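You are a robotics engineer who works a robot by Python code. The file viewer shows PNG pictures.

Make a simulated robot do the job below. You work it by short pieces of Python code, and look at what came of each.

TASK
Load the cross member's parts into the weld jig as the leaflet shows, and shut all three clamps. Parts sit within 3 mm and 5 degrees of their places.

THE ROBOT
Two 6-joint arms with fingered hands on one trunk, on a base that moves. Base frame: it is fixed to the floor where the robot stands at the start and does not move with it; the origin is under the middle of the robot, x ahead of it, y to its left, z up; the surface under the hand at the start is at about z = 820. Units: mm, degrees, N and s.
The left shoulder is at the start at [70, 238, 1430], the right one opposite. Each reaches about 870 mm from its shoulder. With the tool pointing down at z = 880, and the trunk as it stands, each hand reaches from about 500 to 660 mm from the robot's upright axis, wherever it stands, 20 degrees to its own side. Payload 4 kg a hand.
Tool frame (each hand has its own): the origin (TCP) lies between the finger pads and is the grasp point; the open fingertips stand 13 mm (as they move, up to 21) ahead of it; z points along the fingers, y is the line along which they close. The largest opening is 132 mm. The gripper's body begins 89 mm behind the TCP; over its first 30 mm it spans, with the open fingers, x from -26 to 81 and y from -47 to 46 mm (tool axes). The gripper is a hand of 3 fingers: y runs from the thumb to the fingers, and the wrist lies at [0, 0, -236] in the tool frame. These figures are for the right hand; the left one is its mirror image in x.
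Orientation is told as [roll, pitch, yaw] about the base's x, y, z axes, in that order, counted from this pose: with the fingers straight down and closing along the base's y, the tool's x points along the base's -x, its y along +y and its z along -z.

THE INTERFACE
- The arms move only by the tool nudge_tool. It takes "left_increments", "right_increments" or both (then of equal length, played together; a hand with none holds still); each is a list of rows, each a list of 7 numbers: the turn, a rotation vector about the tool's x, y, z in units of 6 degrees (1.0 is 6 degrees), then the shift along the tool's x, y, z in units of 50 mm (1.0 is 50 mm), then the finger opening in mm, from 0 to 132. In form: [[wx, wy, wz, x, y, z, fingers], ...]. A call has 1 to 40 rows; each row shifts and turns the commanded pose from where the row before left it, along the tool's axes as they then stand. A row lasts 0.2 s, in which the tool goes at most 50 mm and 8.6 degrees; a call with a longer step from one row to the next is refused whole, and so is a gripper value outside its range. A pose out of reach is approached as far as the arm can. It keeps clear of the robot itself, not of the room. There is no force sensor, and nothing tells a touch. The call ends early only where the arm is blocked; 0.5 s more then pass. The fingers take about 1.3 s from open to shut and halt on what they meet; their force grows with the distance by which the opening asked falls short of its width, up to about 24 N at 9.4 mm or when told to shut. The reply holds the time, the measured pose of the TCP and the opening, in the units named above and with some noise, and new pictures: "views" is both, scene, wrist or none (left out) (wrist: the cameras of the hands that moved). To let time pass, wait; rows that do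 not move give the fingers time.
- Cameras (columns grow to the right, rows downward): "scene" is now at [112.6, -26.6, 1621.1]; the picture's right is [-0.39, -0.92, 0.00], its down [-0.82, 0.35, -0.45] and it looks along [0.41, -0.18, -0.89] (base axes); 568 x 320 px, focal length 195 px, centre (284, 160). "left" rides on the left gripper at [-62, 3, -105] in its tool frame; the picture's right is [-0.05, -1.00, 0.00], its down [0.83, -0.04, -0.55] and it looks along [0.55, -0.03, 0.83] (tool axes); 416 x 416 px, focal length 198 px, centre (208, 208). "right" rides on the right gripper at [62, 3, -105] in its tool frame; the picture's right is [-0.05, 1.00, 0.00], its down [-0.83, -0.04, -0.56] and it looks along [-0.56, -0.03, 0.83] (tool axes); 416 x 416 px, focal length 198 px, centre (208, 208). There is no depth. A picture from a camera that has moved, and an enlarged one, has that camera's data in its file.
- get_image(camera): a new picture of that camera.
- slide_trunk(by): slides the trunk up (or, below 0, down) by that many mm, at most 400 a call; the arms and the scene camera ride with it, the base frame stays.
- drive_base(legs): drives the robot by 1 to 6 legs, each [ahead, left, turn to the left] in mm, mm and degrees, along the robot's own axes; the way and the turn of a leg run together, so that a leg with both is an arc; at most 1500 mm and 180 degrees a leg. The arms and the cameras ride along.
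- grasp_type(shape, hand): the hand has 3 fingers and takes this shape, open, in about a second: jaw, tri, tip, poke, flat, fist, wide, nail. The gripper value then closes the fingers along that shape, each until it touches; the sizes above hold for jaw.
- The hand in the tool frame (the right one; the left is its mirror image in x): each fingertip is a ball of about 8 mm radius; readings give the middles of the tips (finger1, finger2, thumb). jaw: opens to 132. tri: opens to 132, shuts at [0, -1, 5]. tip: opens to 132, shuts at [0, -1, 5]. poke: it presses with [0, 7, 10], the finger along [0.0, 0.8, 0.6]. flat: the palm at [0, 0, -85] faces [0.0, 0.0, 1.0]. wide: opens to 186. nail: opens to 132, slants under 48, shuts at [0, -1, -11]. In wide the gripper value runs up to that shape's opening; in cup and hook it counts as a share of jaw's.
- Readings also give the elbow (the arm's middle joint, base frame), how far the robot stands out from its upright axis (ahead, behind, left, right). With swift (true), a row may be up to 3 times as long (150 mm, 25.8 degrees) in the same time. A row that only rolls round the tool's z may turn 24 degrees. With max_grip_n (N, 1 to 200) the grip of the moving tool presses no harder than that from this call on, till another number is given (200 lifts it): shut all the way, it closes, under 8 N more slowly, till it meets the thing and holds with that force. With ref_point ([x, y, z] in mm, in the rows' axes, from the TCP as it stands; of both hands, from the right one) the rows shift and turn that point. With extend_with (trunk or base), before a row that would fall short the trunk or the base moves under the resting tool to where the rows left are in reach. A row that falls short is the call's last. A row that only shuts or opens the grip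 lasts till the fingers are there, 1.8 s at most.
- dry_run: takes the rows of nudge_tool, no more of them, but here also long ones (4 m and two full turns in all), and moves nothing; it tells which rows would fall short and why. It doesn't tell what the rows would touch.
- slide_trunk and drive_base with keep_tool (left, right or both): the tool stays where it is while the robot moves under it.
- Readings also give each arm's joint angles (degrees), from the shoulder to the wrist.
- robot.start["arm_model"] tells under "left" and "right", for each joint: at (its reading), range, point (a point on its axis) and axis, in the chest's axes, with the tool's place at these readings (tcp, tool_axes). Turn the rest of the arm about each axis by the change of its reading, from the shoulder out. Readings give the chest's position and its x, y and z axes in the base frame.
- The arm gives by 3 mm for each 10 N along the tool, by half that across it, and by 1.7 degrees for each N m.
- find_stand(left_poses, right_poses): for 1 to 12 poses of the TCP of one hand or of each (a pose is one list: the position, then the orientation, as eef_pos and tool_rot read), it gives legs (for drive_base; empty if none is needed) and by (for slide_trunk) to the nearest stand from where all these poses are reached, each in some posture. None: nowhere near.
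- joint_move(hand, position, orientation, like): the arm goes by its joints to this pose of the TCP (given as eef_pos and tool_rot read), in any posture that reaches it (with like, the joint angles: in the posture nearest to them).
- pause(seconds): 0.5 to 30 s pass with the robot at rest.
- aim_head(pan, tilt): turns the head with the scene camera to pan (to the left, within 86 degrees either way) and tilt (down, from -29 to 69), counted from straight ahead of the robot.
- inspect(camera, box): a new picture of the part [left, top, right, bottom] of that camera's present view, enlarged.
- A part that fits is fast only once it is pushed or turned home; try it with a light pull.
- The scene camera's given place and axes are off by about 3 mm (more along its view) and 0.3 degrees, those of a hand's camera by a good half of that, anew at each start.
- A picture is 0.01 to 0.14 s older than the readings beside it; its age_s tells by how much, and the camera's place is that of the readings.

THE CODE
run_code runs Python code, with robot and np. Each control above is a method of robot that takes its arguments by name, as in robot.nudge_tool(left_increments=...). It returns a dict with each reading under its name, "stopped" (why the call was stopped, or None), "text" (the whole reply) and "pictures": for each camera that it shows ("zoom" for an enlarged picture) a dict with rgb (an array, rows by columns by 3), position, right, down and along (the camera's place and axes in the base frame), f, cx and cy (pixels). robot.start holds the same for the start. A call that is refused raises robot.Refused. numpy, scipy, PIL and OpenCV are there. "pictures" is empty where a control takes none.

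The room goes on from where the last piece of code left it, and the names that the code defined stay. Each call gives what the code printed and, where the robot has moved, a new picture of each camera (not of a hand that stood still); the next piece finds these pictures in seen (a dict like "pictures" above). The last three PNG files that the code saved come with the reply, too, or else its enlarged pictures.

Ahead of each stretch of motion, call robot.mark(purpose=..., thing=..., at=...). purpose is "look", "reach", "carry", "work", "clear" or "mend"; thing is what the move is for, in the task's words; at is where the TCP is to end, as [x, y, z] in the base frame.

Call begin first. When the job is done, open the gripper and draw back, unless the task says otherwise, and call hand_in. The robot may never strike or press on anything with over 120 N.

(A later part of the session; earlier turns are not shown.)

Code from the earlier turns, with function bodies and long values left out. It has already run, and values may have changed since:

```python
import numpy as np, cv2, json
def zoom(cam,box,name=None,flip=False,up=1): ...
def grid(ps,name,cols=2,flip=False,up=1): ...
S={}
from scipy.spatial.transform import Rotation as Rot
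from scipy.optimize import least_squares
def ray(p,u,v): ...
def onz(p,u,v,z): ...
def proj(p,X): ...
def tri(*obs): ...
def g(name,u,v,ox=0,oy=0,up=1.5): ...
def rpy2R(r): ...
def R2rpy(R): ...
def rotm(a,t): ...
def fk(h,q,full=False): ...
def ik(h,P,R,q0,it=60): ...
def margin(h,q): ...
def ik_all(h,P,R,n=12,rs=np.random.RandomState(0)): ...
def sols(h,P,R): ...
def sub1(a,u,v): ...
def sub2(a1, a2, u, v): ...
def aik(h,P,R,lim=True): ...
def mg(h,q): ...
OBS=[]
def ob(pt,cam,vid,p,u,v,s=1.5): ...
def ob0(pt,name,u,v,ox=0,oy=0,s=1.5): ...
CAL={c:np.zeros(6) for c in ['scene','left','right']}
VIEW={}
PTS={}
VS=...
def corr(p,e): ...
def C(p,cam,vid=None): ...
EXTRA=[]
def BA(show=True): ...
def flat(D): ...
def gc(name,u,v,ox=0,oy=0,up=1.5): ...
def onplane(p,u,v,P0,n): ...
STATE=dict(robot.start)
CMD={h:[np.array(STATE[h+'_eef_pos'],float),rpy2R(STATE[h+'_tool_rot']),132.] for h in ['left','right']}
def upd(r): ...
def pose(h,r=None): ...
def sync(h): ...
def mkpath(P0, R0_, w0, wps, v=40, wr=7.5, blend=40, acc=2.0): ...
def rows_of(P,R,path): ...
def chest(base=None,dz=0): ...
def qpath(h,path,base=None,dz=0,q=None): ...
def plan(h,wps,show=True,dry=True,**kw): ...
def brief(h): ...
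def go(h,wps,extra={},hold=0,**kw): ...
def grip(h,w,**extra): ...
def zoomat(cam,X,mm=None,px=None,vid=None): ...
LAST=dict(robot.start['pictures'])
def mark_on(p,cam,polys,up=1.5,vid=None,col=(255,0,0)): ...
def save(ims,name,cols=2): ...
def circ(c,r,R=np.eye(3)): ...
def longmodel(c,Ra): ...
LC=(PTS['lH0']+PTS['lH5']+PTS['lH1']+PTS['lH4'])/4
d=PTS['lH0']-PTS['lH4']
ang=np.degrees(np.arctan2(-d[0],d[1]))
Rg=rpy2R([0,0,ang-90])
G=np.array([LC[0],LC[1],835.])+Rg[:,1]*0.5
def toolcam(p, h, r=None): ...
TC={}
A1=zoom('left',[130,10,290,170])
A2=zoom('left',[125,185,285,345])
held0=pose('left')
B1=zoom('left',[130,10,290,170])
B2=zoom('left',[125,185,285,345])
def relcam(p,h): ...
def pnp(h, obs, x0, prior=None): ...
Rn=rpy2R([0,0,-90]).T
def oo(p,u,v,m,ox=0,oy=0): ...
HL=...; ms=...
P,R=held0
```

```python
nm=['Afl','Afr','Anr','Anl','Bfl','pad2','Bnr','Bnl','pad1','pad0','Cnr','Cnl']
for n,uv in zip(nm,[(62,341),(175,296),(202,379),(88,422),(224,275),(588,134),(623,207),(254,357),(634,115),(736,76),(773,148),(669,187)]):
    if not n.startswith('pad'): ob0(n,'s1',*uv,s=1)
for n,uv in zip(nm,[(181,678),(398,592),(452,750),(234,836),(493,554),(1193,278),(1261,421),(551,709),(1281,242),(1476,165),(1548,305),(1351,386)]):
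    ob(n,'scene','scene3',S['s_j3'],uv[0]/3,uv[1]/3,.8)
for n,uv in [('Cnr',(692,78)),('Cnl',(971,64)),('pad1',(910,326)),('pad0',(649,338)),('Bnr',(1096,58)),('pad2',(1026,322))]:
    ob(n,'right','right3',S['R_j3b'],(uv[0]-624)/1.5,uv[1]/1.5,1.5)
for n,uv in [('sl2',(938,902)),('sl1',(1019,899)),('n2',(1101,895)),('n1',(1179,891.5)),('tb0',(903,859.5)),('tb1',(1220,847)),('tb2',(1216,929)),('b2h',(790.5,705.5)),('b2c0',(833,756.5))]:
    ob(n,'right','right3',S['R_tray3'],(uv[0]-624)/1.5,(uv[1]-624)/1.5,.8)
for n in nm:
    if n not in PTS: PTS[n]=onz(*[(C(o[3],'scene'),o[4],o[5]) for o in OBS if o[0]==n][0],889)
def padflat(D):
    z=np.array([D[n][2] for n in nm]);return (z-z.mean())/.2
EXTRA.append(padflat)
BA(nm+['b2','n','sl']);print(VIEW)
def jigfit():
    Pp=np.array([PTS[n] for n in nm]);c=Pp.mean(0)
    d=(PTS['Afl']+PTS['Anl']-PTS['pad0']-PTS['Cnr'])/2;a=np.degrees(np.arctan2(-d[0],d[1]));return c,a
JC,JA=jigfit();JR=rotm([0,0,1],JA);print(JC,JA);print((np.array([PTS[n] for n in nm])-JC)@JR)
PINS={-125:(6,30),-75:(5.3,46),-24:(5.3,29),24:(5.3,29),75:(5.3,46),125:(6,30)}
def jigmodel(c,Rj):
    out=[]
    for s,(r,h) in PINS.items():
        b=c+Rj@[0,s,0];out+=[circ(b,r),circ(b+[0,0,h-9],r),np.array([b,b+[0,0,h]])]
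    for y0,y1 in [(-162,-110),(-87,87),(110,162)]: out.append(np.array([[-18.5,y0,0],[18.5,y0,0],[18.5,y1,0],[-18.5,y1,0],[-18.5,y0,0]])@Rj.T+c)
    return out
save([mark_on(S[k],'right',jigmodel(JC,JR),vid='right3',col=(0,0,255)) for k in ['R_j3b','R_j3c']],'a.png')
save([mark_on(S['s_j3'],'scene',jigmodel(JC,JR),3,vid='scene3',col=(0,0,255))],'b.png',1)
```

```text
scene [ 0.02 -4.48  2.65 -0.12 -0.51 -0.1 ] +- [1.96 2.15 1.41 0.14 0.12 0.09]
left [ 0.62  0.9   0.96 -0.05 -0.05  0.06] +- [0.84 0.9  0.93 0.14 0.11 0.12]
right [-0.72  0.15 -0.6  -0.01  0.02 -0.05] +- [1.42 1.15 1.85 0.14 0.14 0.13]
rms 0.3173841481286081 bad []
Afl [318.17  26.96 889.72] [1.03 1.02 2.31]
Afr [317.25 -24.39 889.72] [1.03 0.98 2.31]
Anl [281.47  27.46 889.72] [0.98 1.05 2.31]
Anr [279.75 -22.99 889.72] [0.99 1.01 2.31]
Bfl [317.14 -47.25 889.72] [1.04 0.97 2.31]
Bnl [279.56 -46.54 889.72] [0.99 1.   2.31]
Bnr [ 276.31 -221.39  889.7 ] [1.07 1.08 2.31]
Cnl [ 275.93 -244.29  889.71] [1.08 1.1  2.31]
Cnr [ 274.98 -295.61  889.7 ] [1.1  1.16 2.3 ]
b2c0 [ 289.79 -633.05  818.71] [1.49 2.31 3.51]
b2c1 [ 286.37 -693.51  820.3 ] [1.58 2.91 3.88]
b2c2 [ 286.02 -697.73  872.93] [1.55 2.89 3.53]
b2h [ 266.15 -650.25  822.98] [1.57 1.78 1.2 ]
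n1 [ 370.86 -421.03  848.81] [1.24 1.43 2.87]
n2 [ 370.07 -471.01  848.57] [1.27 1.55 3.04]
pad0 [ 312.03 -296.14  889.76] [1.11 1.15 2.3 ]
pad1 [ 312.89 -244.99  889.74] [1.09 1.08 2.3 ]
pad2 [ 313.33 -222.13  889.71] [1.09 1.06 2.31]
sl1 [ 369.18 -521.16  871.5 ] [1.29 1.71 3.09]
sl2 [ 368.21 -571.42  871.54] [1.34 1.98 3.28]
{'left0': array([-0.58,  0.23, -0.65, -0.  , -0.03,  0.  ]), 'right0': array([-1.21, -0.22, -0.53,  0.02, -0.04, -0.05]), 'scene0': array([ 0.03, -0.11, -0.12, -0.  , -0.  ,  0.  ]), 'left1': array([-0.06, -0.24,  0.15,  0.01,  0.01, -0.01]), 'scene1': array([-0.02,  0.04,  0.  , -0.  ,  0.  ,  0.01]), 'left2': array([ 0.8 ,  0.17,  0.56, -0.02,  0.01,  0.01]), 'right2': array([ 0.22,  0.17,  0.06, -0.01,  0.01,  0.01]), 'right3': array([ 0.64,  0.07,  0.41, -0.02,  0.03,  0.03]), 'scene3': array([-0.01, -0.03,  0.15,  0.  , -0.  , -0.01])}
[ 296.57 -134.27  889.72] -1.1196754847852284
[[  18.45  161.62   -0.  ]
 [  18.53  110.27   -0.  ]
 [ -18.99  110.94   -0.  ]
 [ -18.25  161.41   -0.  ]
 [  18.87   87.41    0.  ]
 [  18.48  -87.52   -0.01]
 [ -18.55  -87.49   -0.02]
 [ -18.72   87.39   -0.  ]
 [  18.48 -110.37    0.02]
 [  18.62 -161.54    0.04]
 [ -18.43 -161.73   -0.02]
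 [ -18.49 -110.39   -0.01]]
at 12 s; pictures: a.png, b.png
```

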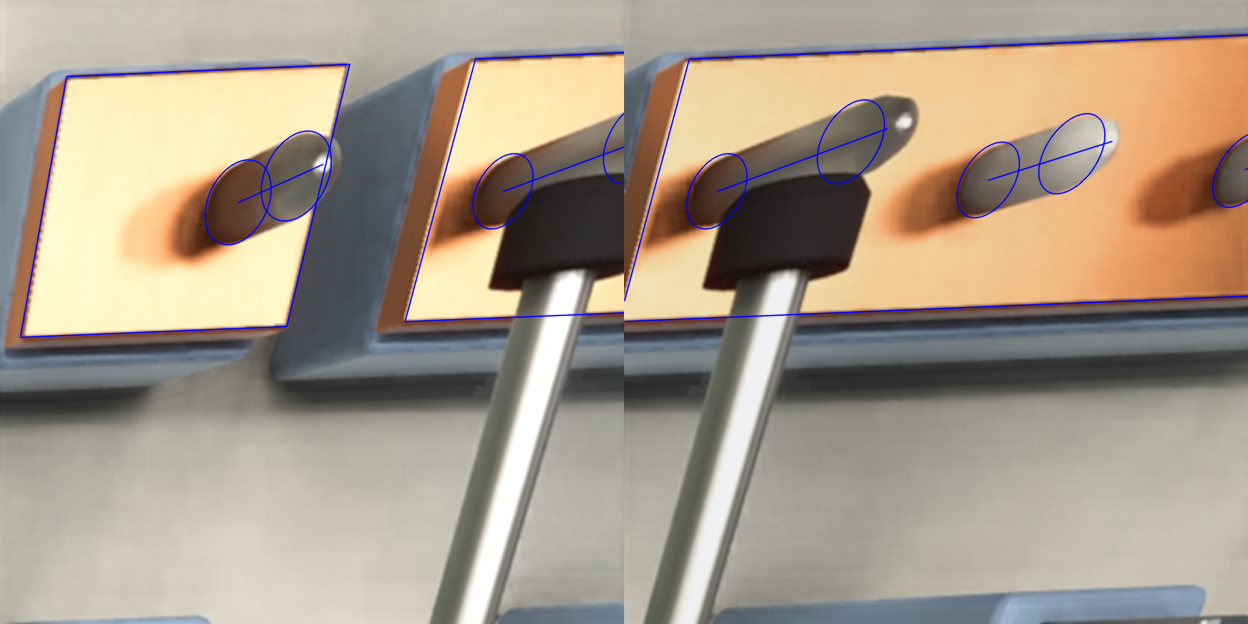

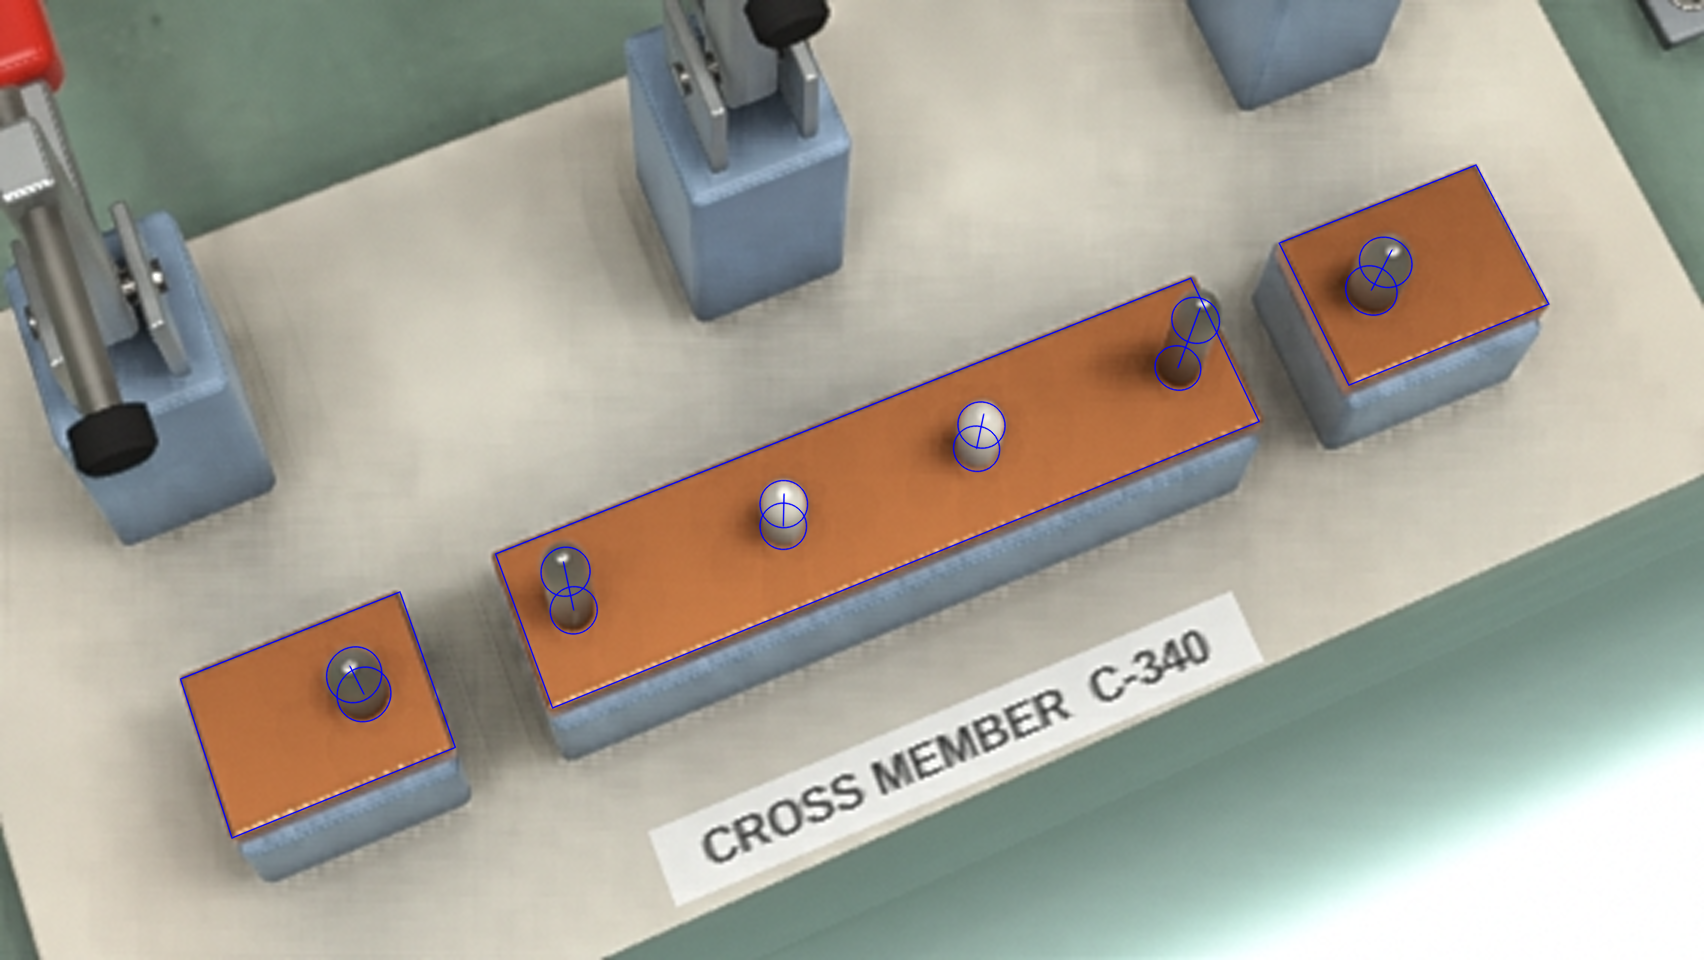

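```python
PINS={-125:(5.8,32),-75:(5.2,51),-24:(5.2,29),24:(5.2,29),75:(5.2,51),125:(5.8,32)}
def tool_for(held,c,Rw):
    t,Rm=held;R=Rw@Rm.T;return np.array(c,float)-R@t,R
def leg_to(x,y,th):
    x0,y0,t0=STATE['robot x, y, heading'];d=rotm([0,0,1],-t0)[:2,:2]@np.array([x-x0,y-y0]);a=np.radians(th-t0)
    V=np.eye(2) if abs(a)<1e-6 else np.array([[np.sin(a),-(1-np.cos(a))],[1-np.cos(a),np.sin(a)]])/a
    l=np.linalg.solve(V,d);return [float(l[0]),float(l[1]),float(th-t0)]
def rebase(P,R,b_from,b_to):
    Rf=rotm([0,0,1],b_from[2]);Rt=rotm([0,0,1],b_to[2]);M=Rt@Rf.T
    return M@(P-[b_from[0],b_from[1],0])+[b_to[0],b_to[1],0],M@R
BP=(-40,-268,-18)
Pp,Rp=tool_for(HL,JC+[-32,0,72],JR);print(Pp,R2rpy(Rp))
P1,R1=rebase(Pp,Rp,BP,STATE['robot x, y, heading']);print(P1,R2rpy(R1),leg_to(*BP))
wps=[([400,232,976],None,0),(P1,R1,0)]
path,rows=plan('left',wps,v=40,acc=3)
Pf,Rf=tool_for(HL,JC+[0,0,3],JR);print(qpath('left',[(Pp,Rp,0),(Pf,Rf,0)],base=BP))
```

```text
[ 264.78 -135.71  973.48] [  0.13   0.42 -91.37]
[246.8  224.44 973.48] [  0.13   0.42 -73.27] [4.599924135080461, -275.7764186869846, -18.1]
[607. 217. 976.] [ -0.   0. -78.] 0 ([41.0, -3.0, 0.0, 44.0, -2.0, -86.0, 14.0], 20)
[589. 218. 976.] [ -0.   0. -78.] 0 ([36.0, -3.0, 0.0, 53.0, -2.0, -89.0, 14.0], 20)
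[560. 220. 976.] [ -0.   0. -78.] 0 ([29.0, -3.0, 0.0, 64.0, -3.0, -94.0, 13.0], 20)
[523. 223. 976.] [ -0.   0. -78.] 0 ([21.0, -3.0, 0.0, 76.0, -3.0, -98.0, 13.0], 17)
[486. 226. 976.] [ -0.   0. -78.] 0 ([14.0, -3.0, 0.0, 86.0, -3.0, -100.0, 12.0], 15)
[449. 228. 976.] [ -0.   0. -78.] 0 ([7.0, -3.0, 0.0, 94.0, -3.0, -102.0, 12.0], 13)
[411. 230. 976.] [ -0.   0. -78.] 0 ([1.0, -3.0, 0.0, 102.0, -3.0, -103.0, 12.0], 12)
[374. 230. 975.] [ -0.   0. -77.] 0 ([-6.0, -3.0, 0.0, 109.0, -3.0, -104.0, 12.0], 11)
[336. 229. 975.] [ -0.   0. -76.] 0 ([-13.0, -4.0, 0.0, 115.0, -4.0, -103.0, 12.0], 12)
[299. 227. 974.] [ -0.   0. -75.] 0 ([-20.0, -5.0, 0.0, 121.0, -6.0, -101.0, 12.0], 14)
[270. 226. 974.] [  0.   0. -74.] 0 ([-25.0, -7.0, 0.0, 125.0, -7.0, -99.0, 12.0], 16)
[253. 225. 974.] [  0.   0. -73.] 0 ([-29.0, -8.0, 0.0, 127.0, -7.0, -98.0, 12.0], 15)
[247. 224. 973.] [  0.   0. -73.] 0 ([-30.0, -8.0, 0.0, 127.0, -7.0, -97.0, 12.0], 15)
every row is in reach
left fingertips at the last pose, as now bent (base frame): [[281.0, 223.0, 967.0], [274.0, 246.0, 967.0], [214.0, 215.0, 968.0]]
[array([-30.16,  -7.79,   0.  , 127.37,  -7.3 , -97.04,  11.8 ]), array([-23.68,  -2.62,   0.  , 110.97,  -2.91, -87.42,  15.71])]
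at 12 s; pictures: scene
```

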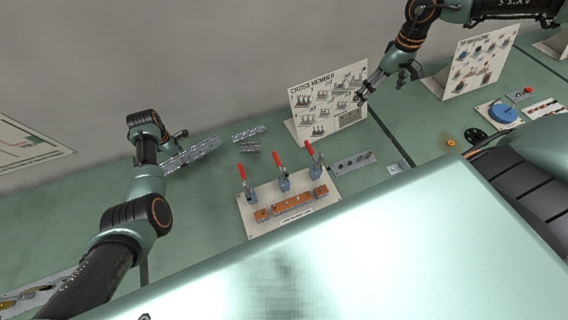

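```python
robot.mark(purpose='carry',thing='long channel',at=Pf.tolist())
r=go('left',wps,v=40,acc=3)
r=upd(robot.drive_base(legs=[leg_to(*BP)]));print(r['text']);sync('left');sync('right')
print(pose('left')[0]-Pp)
```

```text
left t 15.5 pos [247.4 225.1 971. ] rot [0.2, 0.1, -73.6] w 50.6 | cmd err [ 0.6   0.66 -2.48] [-0.29 -0.16 -0.33] 
 tips [[-12.5, 32.9, 4.8], [12.1, 32.6, 4.7], [0.4, -33.7, 4.6]] q [-31.6, -4.7, 0.0, 128.3, -4.2, -96.3, 13.5] chest [2.8, -0.1, 1490.0] stopped None
clock: 25.4
left_eef_pos: [263.6, -139.5, 973.0]
left_tool_rot: [0.4, 0.7, -91.2]
left_width: 50.3
left_shape: jaw
left_fingertips: [[-12.5, 32.9, 4.8], [12.1, 32.6, 4.7], [0.4, -33.7, 4.6]]
left_joint angles: [-31.9, -5.2, 0.0, 128.4, -4.8, -96.1, 13.6]
left_elbow: [-44.8, -56.4, 1199.4]
right_eef_pos: [214.5, -854.2, 1235.8]
right_tool_rot: [0.4, 0.2, -18.1]
right_width: 131.9
right_shape: jaw
right_fingertips: [[12.0, 74.4, 5.4], [-11.8, 74.0, 5.3], [-0.4, -75.2, 4.3]]
right_joint angles: [-16.6, 110.9, 0.0, 109.1, -75.5, 67.5, 109.3]
right_elbow: [-80.5, -826.7, 1591.5]
trunk travel left (down, up): [-935.0, 5.0]
robot x, y, heading: [-42.4, -276.3, -18.3]
stands out: [468.0, 256.0, 289.0, 618.0]
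chest position: [-39.2, -281.8, 1489.8]
chest axes: [[0.9505, -0.3107, -0.0014], [0.3107, 0.9505, 0.0053], [-0.0004, -0.0055, 1.0]]
head pan, tilt: [-23.3, 63.0]
[-1.18 -3.79 -0.48]
at 25 s; pictures: scene, right, left
```

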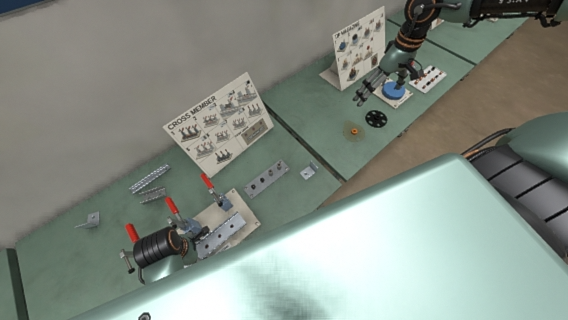

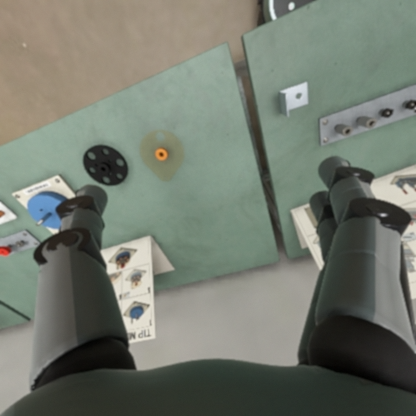

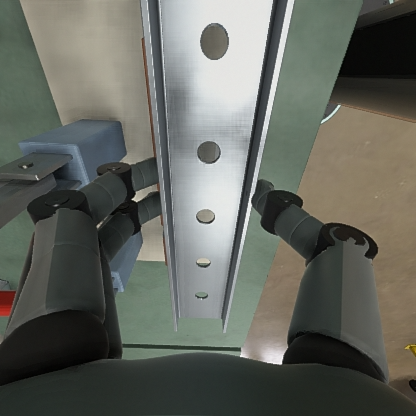

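```python
LAST.update(seen)
def held_world(h,held):
    P,R=pose(h);return P+R@held[0],R@held[1]
def longmodel(c,Ra):
    out=[circ(c+Ra@[0,s,0],6.7,Ra) for s in (-125,-75,-24,24,75,125)]
    for sx in (-28,28): out.append(np.array([[sx,-170,15],[sx,170,15]])@Ra.T+c)
    for sy in (-170,170): out.append(np.array([[-28,sy,15],[-28,sy,0],[28,sy,0],[28,sy,15]])@Ra.T+c)
    return out
def both(): return [(m,(0,0,255)) for m in jigmodel(JC,JR)]+longmodel(*held_world('left',HL))
S['s_4']=zoom('scene',[175,190,285,262]);S['L_4a']=zoom('left',[90,10,290,210]);S['L_4b']=zoom('left',[100,170,280,350])
save([mark_on(S['s_4'],'scene',both(),2.5),mark_on(S['s_4'],'scene',[],2.5)],'a.png',1)
save([mark_on(S[k],'left',both()) for k in ['L_4a','L_4b']],'b.png')
```

```text
at 25 s; pictures: a.png, b.png
```

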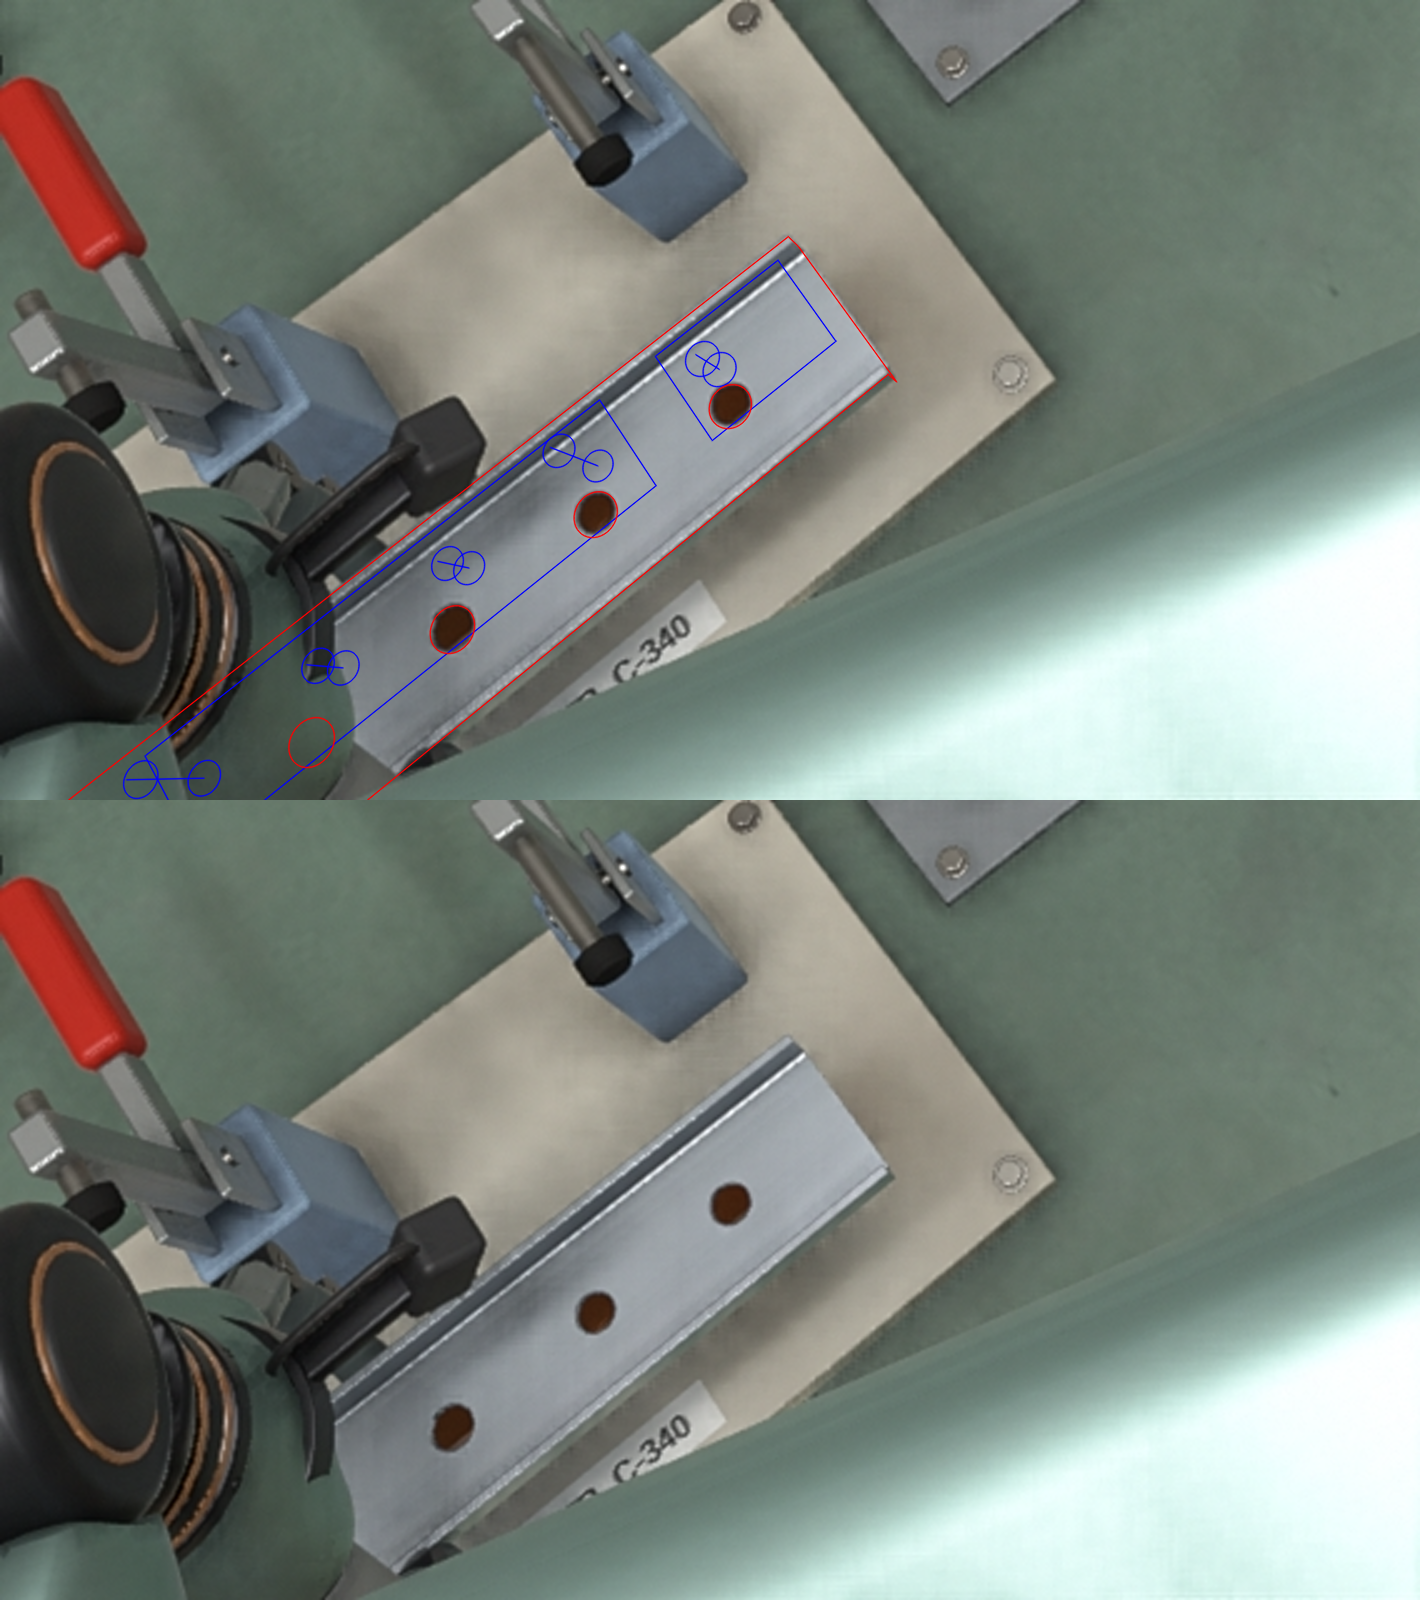

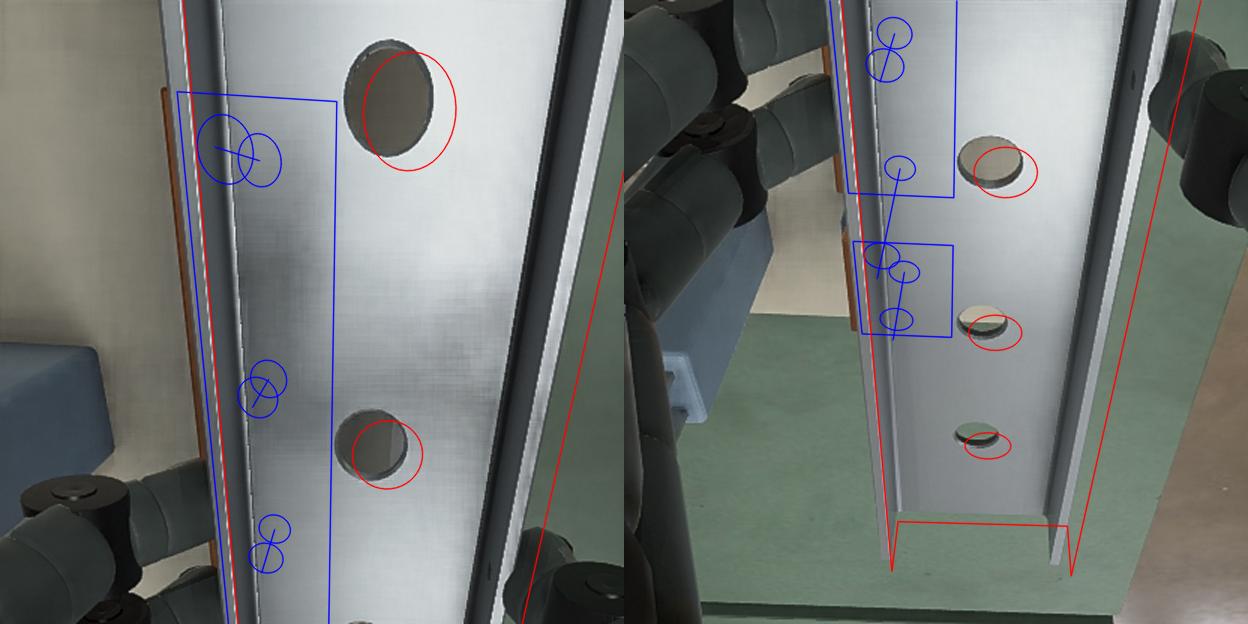

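```python
def toolfrom(p,h):
    Mc=np.array([TC[h]['right'],TC[h]['down'],TC[h]['along']]).T;Mw=np.array([p['right'],p['down'],p['along']]).T
    R=Rot.from_matrix(Mw@np.linalg.inv(Mc)).as_matrix()
    return np.array(p['position'])-R@TC[h]['position'],R
for k in ['L_4a','L_4b']:
    P,R=toolfrom(S[k],'left');print(P,R2rpy(R))
for i in range(4):
    r=robot.get_image(camera='left');P,R=toolfrom(r['pictures']['left'],'left');print(P,R2rpy(R),r.get('left_eef_pos'),r.get('clock'))
print(r['text'])
```

```text
[ 267.39 -141.19  972.22] [  0.53   0.59 -91.28]
[ 267.39 -141.19  972.22] [  0.53   0.59 -91.28]
[ 267.39 -141.19  972.22] [  0.53   0.59 -91.28] None None
[ 267.39 -141.19  972.22] [  0.53   0.59 -91.28] None None
[ 267.39 -141.19  972.22] [  0.53   0.59 -91.28] None None
[ 267.39 -141.19  972.22] [  0.53   0.59 -91.28] None None
taken
at 25 s; pictures: none, as the robot has not moved
```

```python
r=upd(robot.pause(seconds=0.5));brief('left');print(r['robot x, y, heading'],r['chest axes'])
r=robot.get_image(camera='left');LAST['left']=r['pictures']['left'];P,R=toolfrom(r['pictures']['left'],'left');print(P,R2rpy(R))
LAST['scene']=robot.get_image(camera='scene')['pictures']['scene']
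print(LAST['scene']['position'],S['s_4']['position'])
S['s_4']=zoom('scene',[175,190,285,262]);S['L_4a']=zoom('left',[90,10,290,210]);S['L_4b']=zoom('left',[100,170,280,350])
save([mark_on(S['s_4'],'scene',both()+[PTS['tb1'],PTS['tb2']],2.5)],'a.png',1)
save([mark_on(S[k],'left',both()) for k in ['L_4a','L_4b']],'b.png')
```

```text
left t 25.9 pos [ 266.2 -136.2  971.6] rot [0.4, 0.6, -91.2] w 50.3 | cmd err [ 2.6  3.3 -1.4] [-0.1  0.  -0. ] 
 tips [[-12.5, 32.9, 4.8], [12.1, 32.6, 4.7], [0.4, -33.7, 4.6]] q [-31.9, -5.6, 0.0, 128.5, -5.2, -96.2, 13.4] chest [-37.5, -276.2, 1488.5] stopped None
[-39.7, -274.0, -18.0] [[0.9507, -0.3102, -0.0015], [0.3102, 0.9507, 0.0015], [0.001, -0.0019, 1.0]]
[ 267.49 -137.2   972.19] [  0.51   0.47 -91.23]
[  58.3 -333.5 1681.5] [  55.8 -340.3 1681.4]
at 26 s; pictures: scene, right, left, a.png, b.png
```

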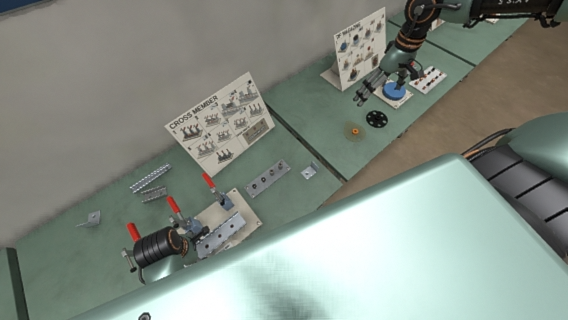

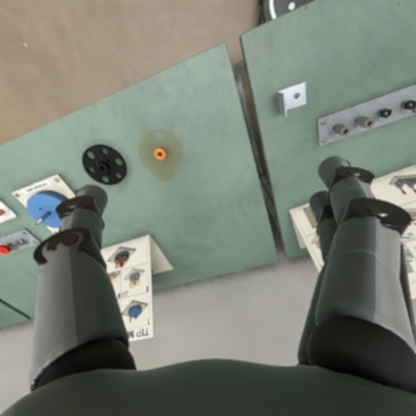

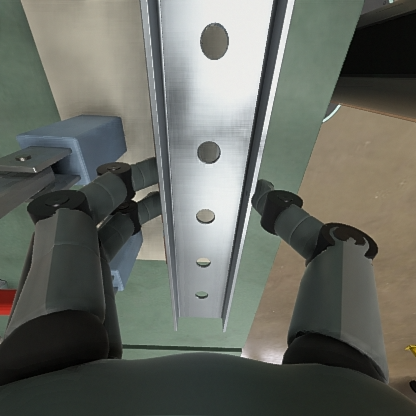

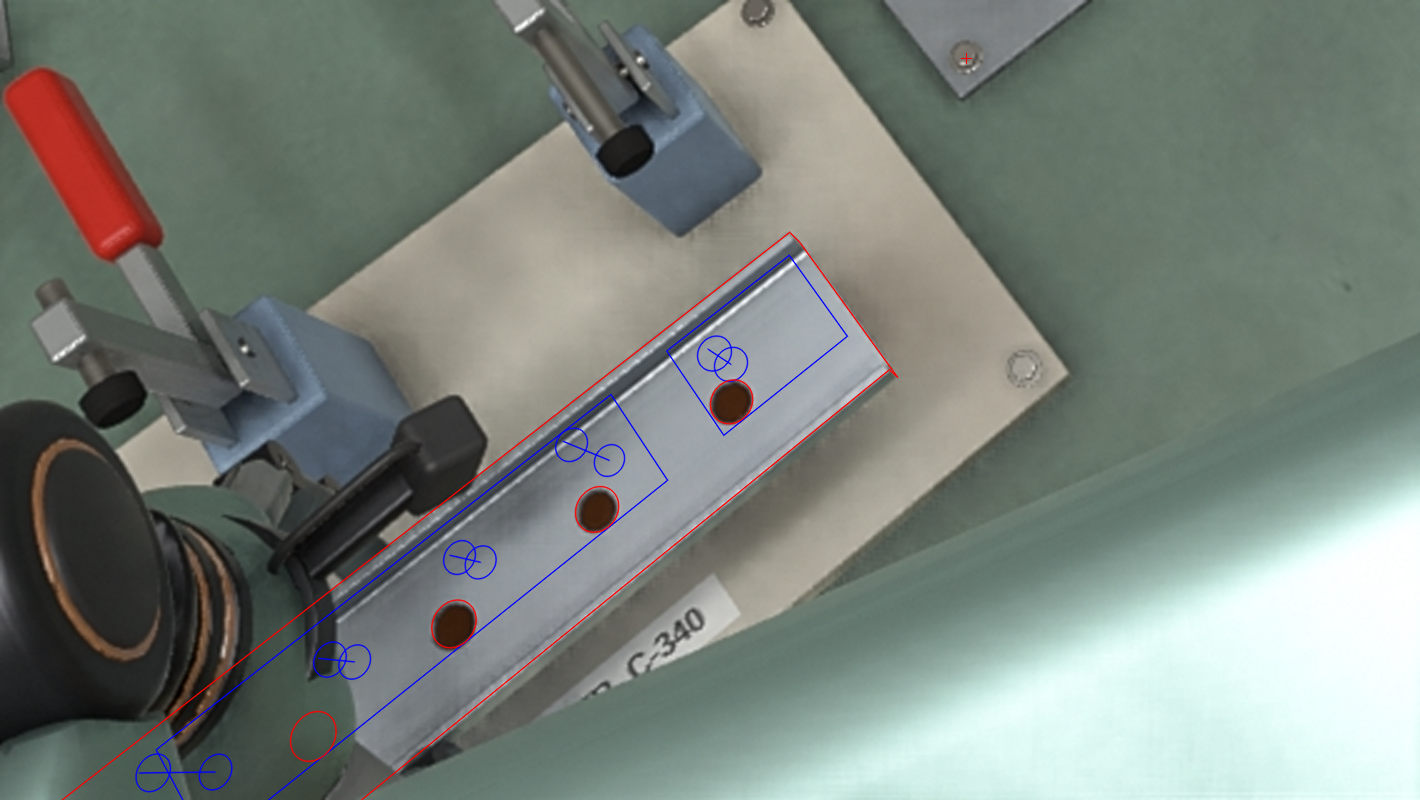

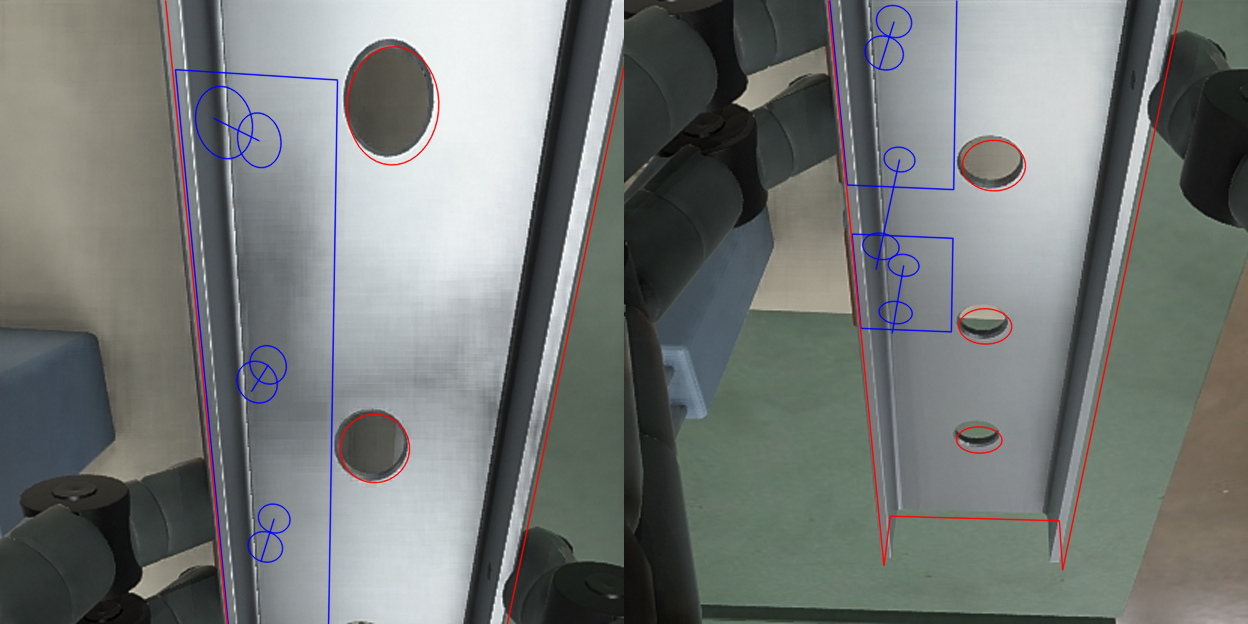

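```python
LAST.update(seen)
S['L_fing']=zoom('left',[0,140,200,340]);S['L_th']=zoom('left',[216,150,416,350])
grid([S['L_fing'],S['L_th']],'a.png',up=2)
S['s_mp']=zoom('scene',[165,192,260,245],'b.png',up=2)
```

```text
at 26 s; pictures: a.png, b.png
```

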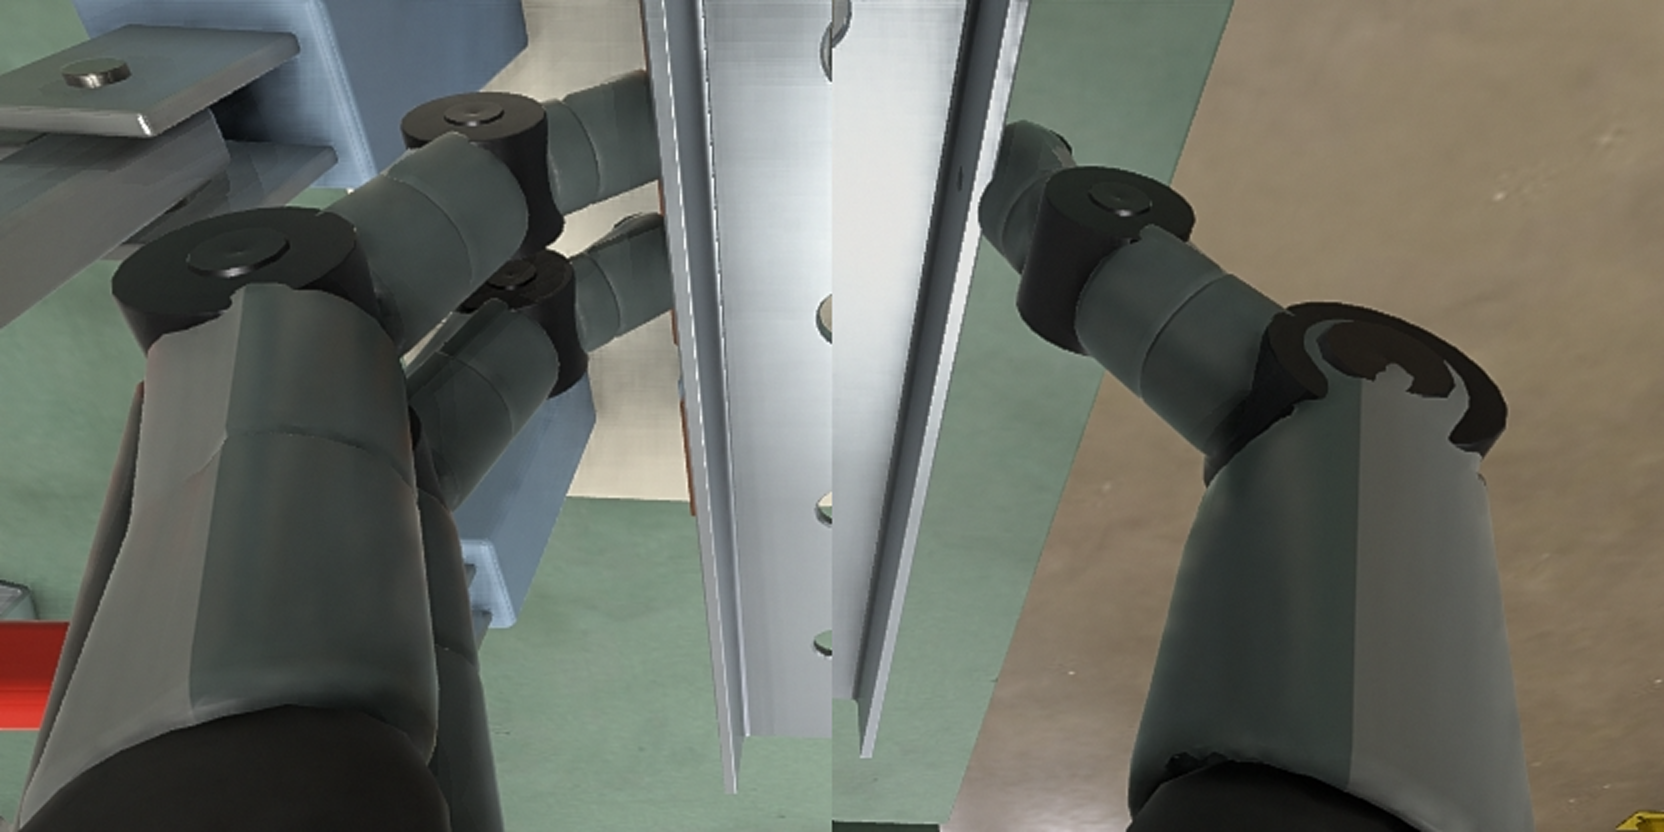

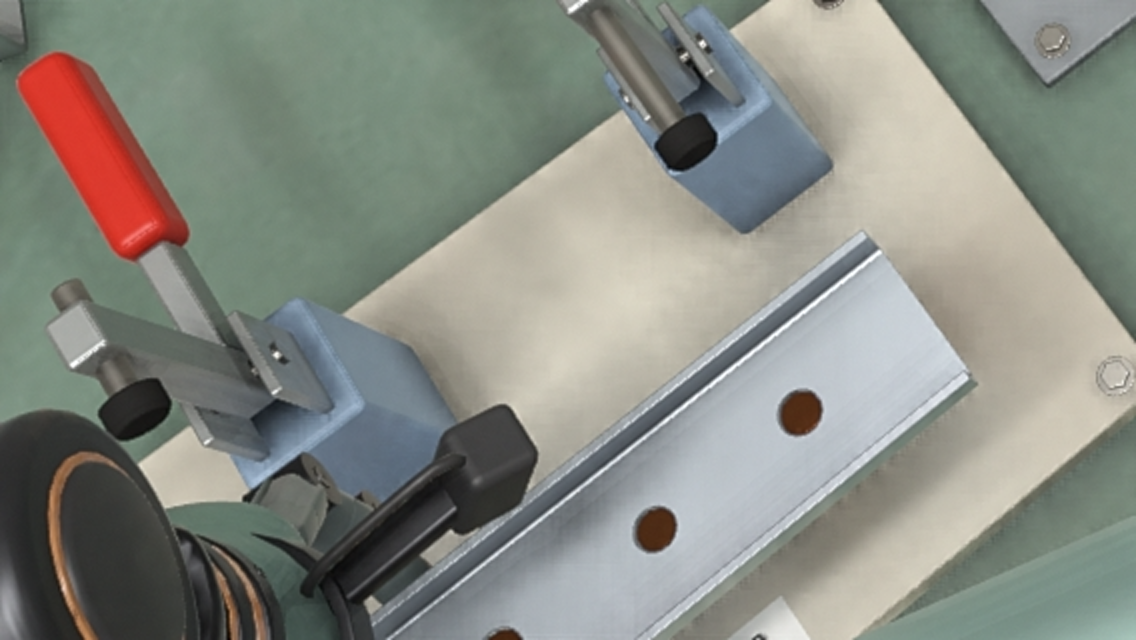

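```python
X,e=tri((C(S['s_mp'],'scene'),139/2,419/2),gc('c2',1296,272,852,0));print('mid pad face',X,e,JR.T@(X-JC))
X,e=tri((C(S['s_mp'],'scene'),690/2,152/2),gc('c3',535,806,0,480));print('right pad face',X,e,JR.T@(X-JC))
X,e=tri((C(S['s_mp'],'scene'),47/2,65/2),gc('c2',1170,55,852,0));print('mid handle end',X,e,JR.T@(X-JC))
X,e=tri((C(S['s_mp'],'scene'),157/2,245/2),gc('c2',1225,192,852,0));print('mid handle base',X,e,JR.T@(X-JC))
X,e=tri((C(S['s_mp'],'scene'),277/2,356/2),(C(S['L_fing'],'left'),97/2,70/2));print('mid pivot',X,e,JR.T@(X-JC))
pc=relcam(S['L_fing'],'left')
for n,uv,x in [('DIP',(474,110),-21.5),('PIP',(238,248),-22.5),('prox outer',(130,480),-15),('prox outer2',(30,760),-15),('mcp',(230,830),-22)]:
    print(n,onplane(pc,uv[0]/2,uv[1]/2,[x,0,0],[1,0,0]))
pc=relcam(S['L_th'],'left')
for n,uv,x in [('tDIP',(1120-832,197),-10),('tPIP',(1385-832,350),-11)]:
    print(n,onplane(pc,uv[0]/2,uv[1]/2,[x,0,0],[1,0,0]))
```

```text
mid pad face [ 354.17 -135.21 1039.92] [0.73, 0.73] [ 57.61   0.19 150.2 ]
right pad face [ 318.15 -283.94 1039.38] [1.04, 1.04] [  24.5  -149.21  149.66]
mid handle end [ 506.19 -139.32  963.7 ] [0.91, 0.91] [209.68  -0.95  73.98]
mid handle base [ 435.68 -137.12  956.26] [0.81, 0.81] [139.14  -0.12  66.54]
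mid pivot [ 382.46 -150.53  956.58] [1.51, 1.51] [ 86.2  -14.57  66.87]
DIP [-21.5   46.26 -12.81]
PIP [-22.5   52.46 -46.14]
prox outer [-15.    51.06 -64.68]
prox outer2 [-15.    42.63 -83.23]
mcp [-22.    26.41 -89.04]
tDIP [-10.   -40.77 -15.63]
tPIP [-11.   -56.72 -44.73]
at 26 s; pictures: none, as the robot has not moved
```

```python
px=[(388.5,98),(371,445),(990,162),(983,321.5),(976.5,433.5),(886,557),(1060,562)]
obs=[oo(S['L_4a'] if i<2 else S['L_4b'],*px[i],ms[i],0 if i<2 else 624,0) for i in range(7)]
HL=pnp('left',obs,(np.array([0,0,12.]),Rn),[10,10,10,1,5,5])
def sync2(h):
    P,R=pose(h);p=robot.get_image(camera=h)['pictures'][h];LAST[h]=p;P2,R2=toolfrom(p,h)
    CMD[h][0]=(P+P2)/2;CMD[h][1]=Rot.from_matrix(np.array([R,R2])).mean().as_matrix();print('sync',P,P2)
sync2('left')
Pa,Ra_=tool_for(HL,JC+[-20,0,61],JR);Pb,Rb=tool_for(HL,JC+[0,0,60],JR)
r=go('left',[(Pa,Rb,0,15),(Pb,Rb,0,10)],acc=1.5,hold=2)
def view_long(tag):
    sync2('left');LAST['scene']=robot.get_image(camera='scene')['pictures']['scene']
    S['La']=zoom('left',[160,0,270,110]);S['Lb']=zoom('left',[150,115,280,245]);S['Lc']=zoom('left',[125,185,285,345]);S['sa']=zoom('scene',[185,200,280,253])
    save([mark_on(S[k],'left',[(m,(0,0,255)) for m in jigmodel(JC,JR)]) for k in ['La','Lb','Lc']]+[mark_on(S['La'],'left',[])],'a.png')
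    save([mark_on(S['sa'],'scene',[(m,(0,0,255)) for m in jigmodel(JC,JR)],2)],'b.png',1)
view_long(0)
```

```text
pnp [ 1.35 -0.49 12.18  0.16 -1.06 -0.36] sd [0.14 0.13 0.41 0.53 0.18 0.08] res [-0.36  0.04  0.05  0.1   0.6  -0.01  0.09  0.03  0.79  0.05 -1.81  0.1   0.67 -0.43]
sync [ 266.2 -136.2  971.6] [ 267.49 -137.2   972.19]
left t 27.4 pos [ 294.5 -134.9  963.5] rot [-0.2, 0.7, -91.3] w 50.3 | cmd err [-2.48  0.96  1.62] [-0.35  0.36  0.19] 
 tips [[-12.5, 32.9, 4.8], [12.1, 32.6, 4.7], [0.4, -33.7, 4.6]] q [-26.0, -1.5, 0.0, 123.3, -2.0, -97.6, 15.9] chest [-37.1, -275.7, 1488.6] stopped None
sync [ 294.5 -134.9  963.5] [ 297.14 -136.25  961.54]
at 27 s; pictures: scene, left, a.png, b.png
```

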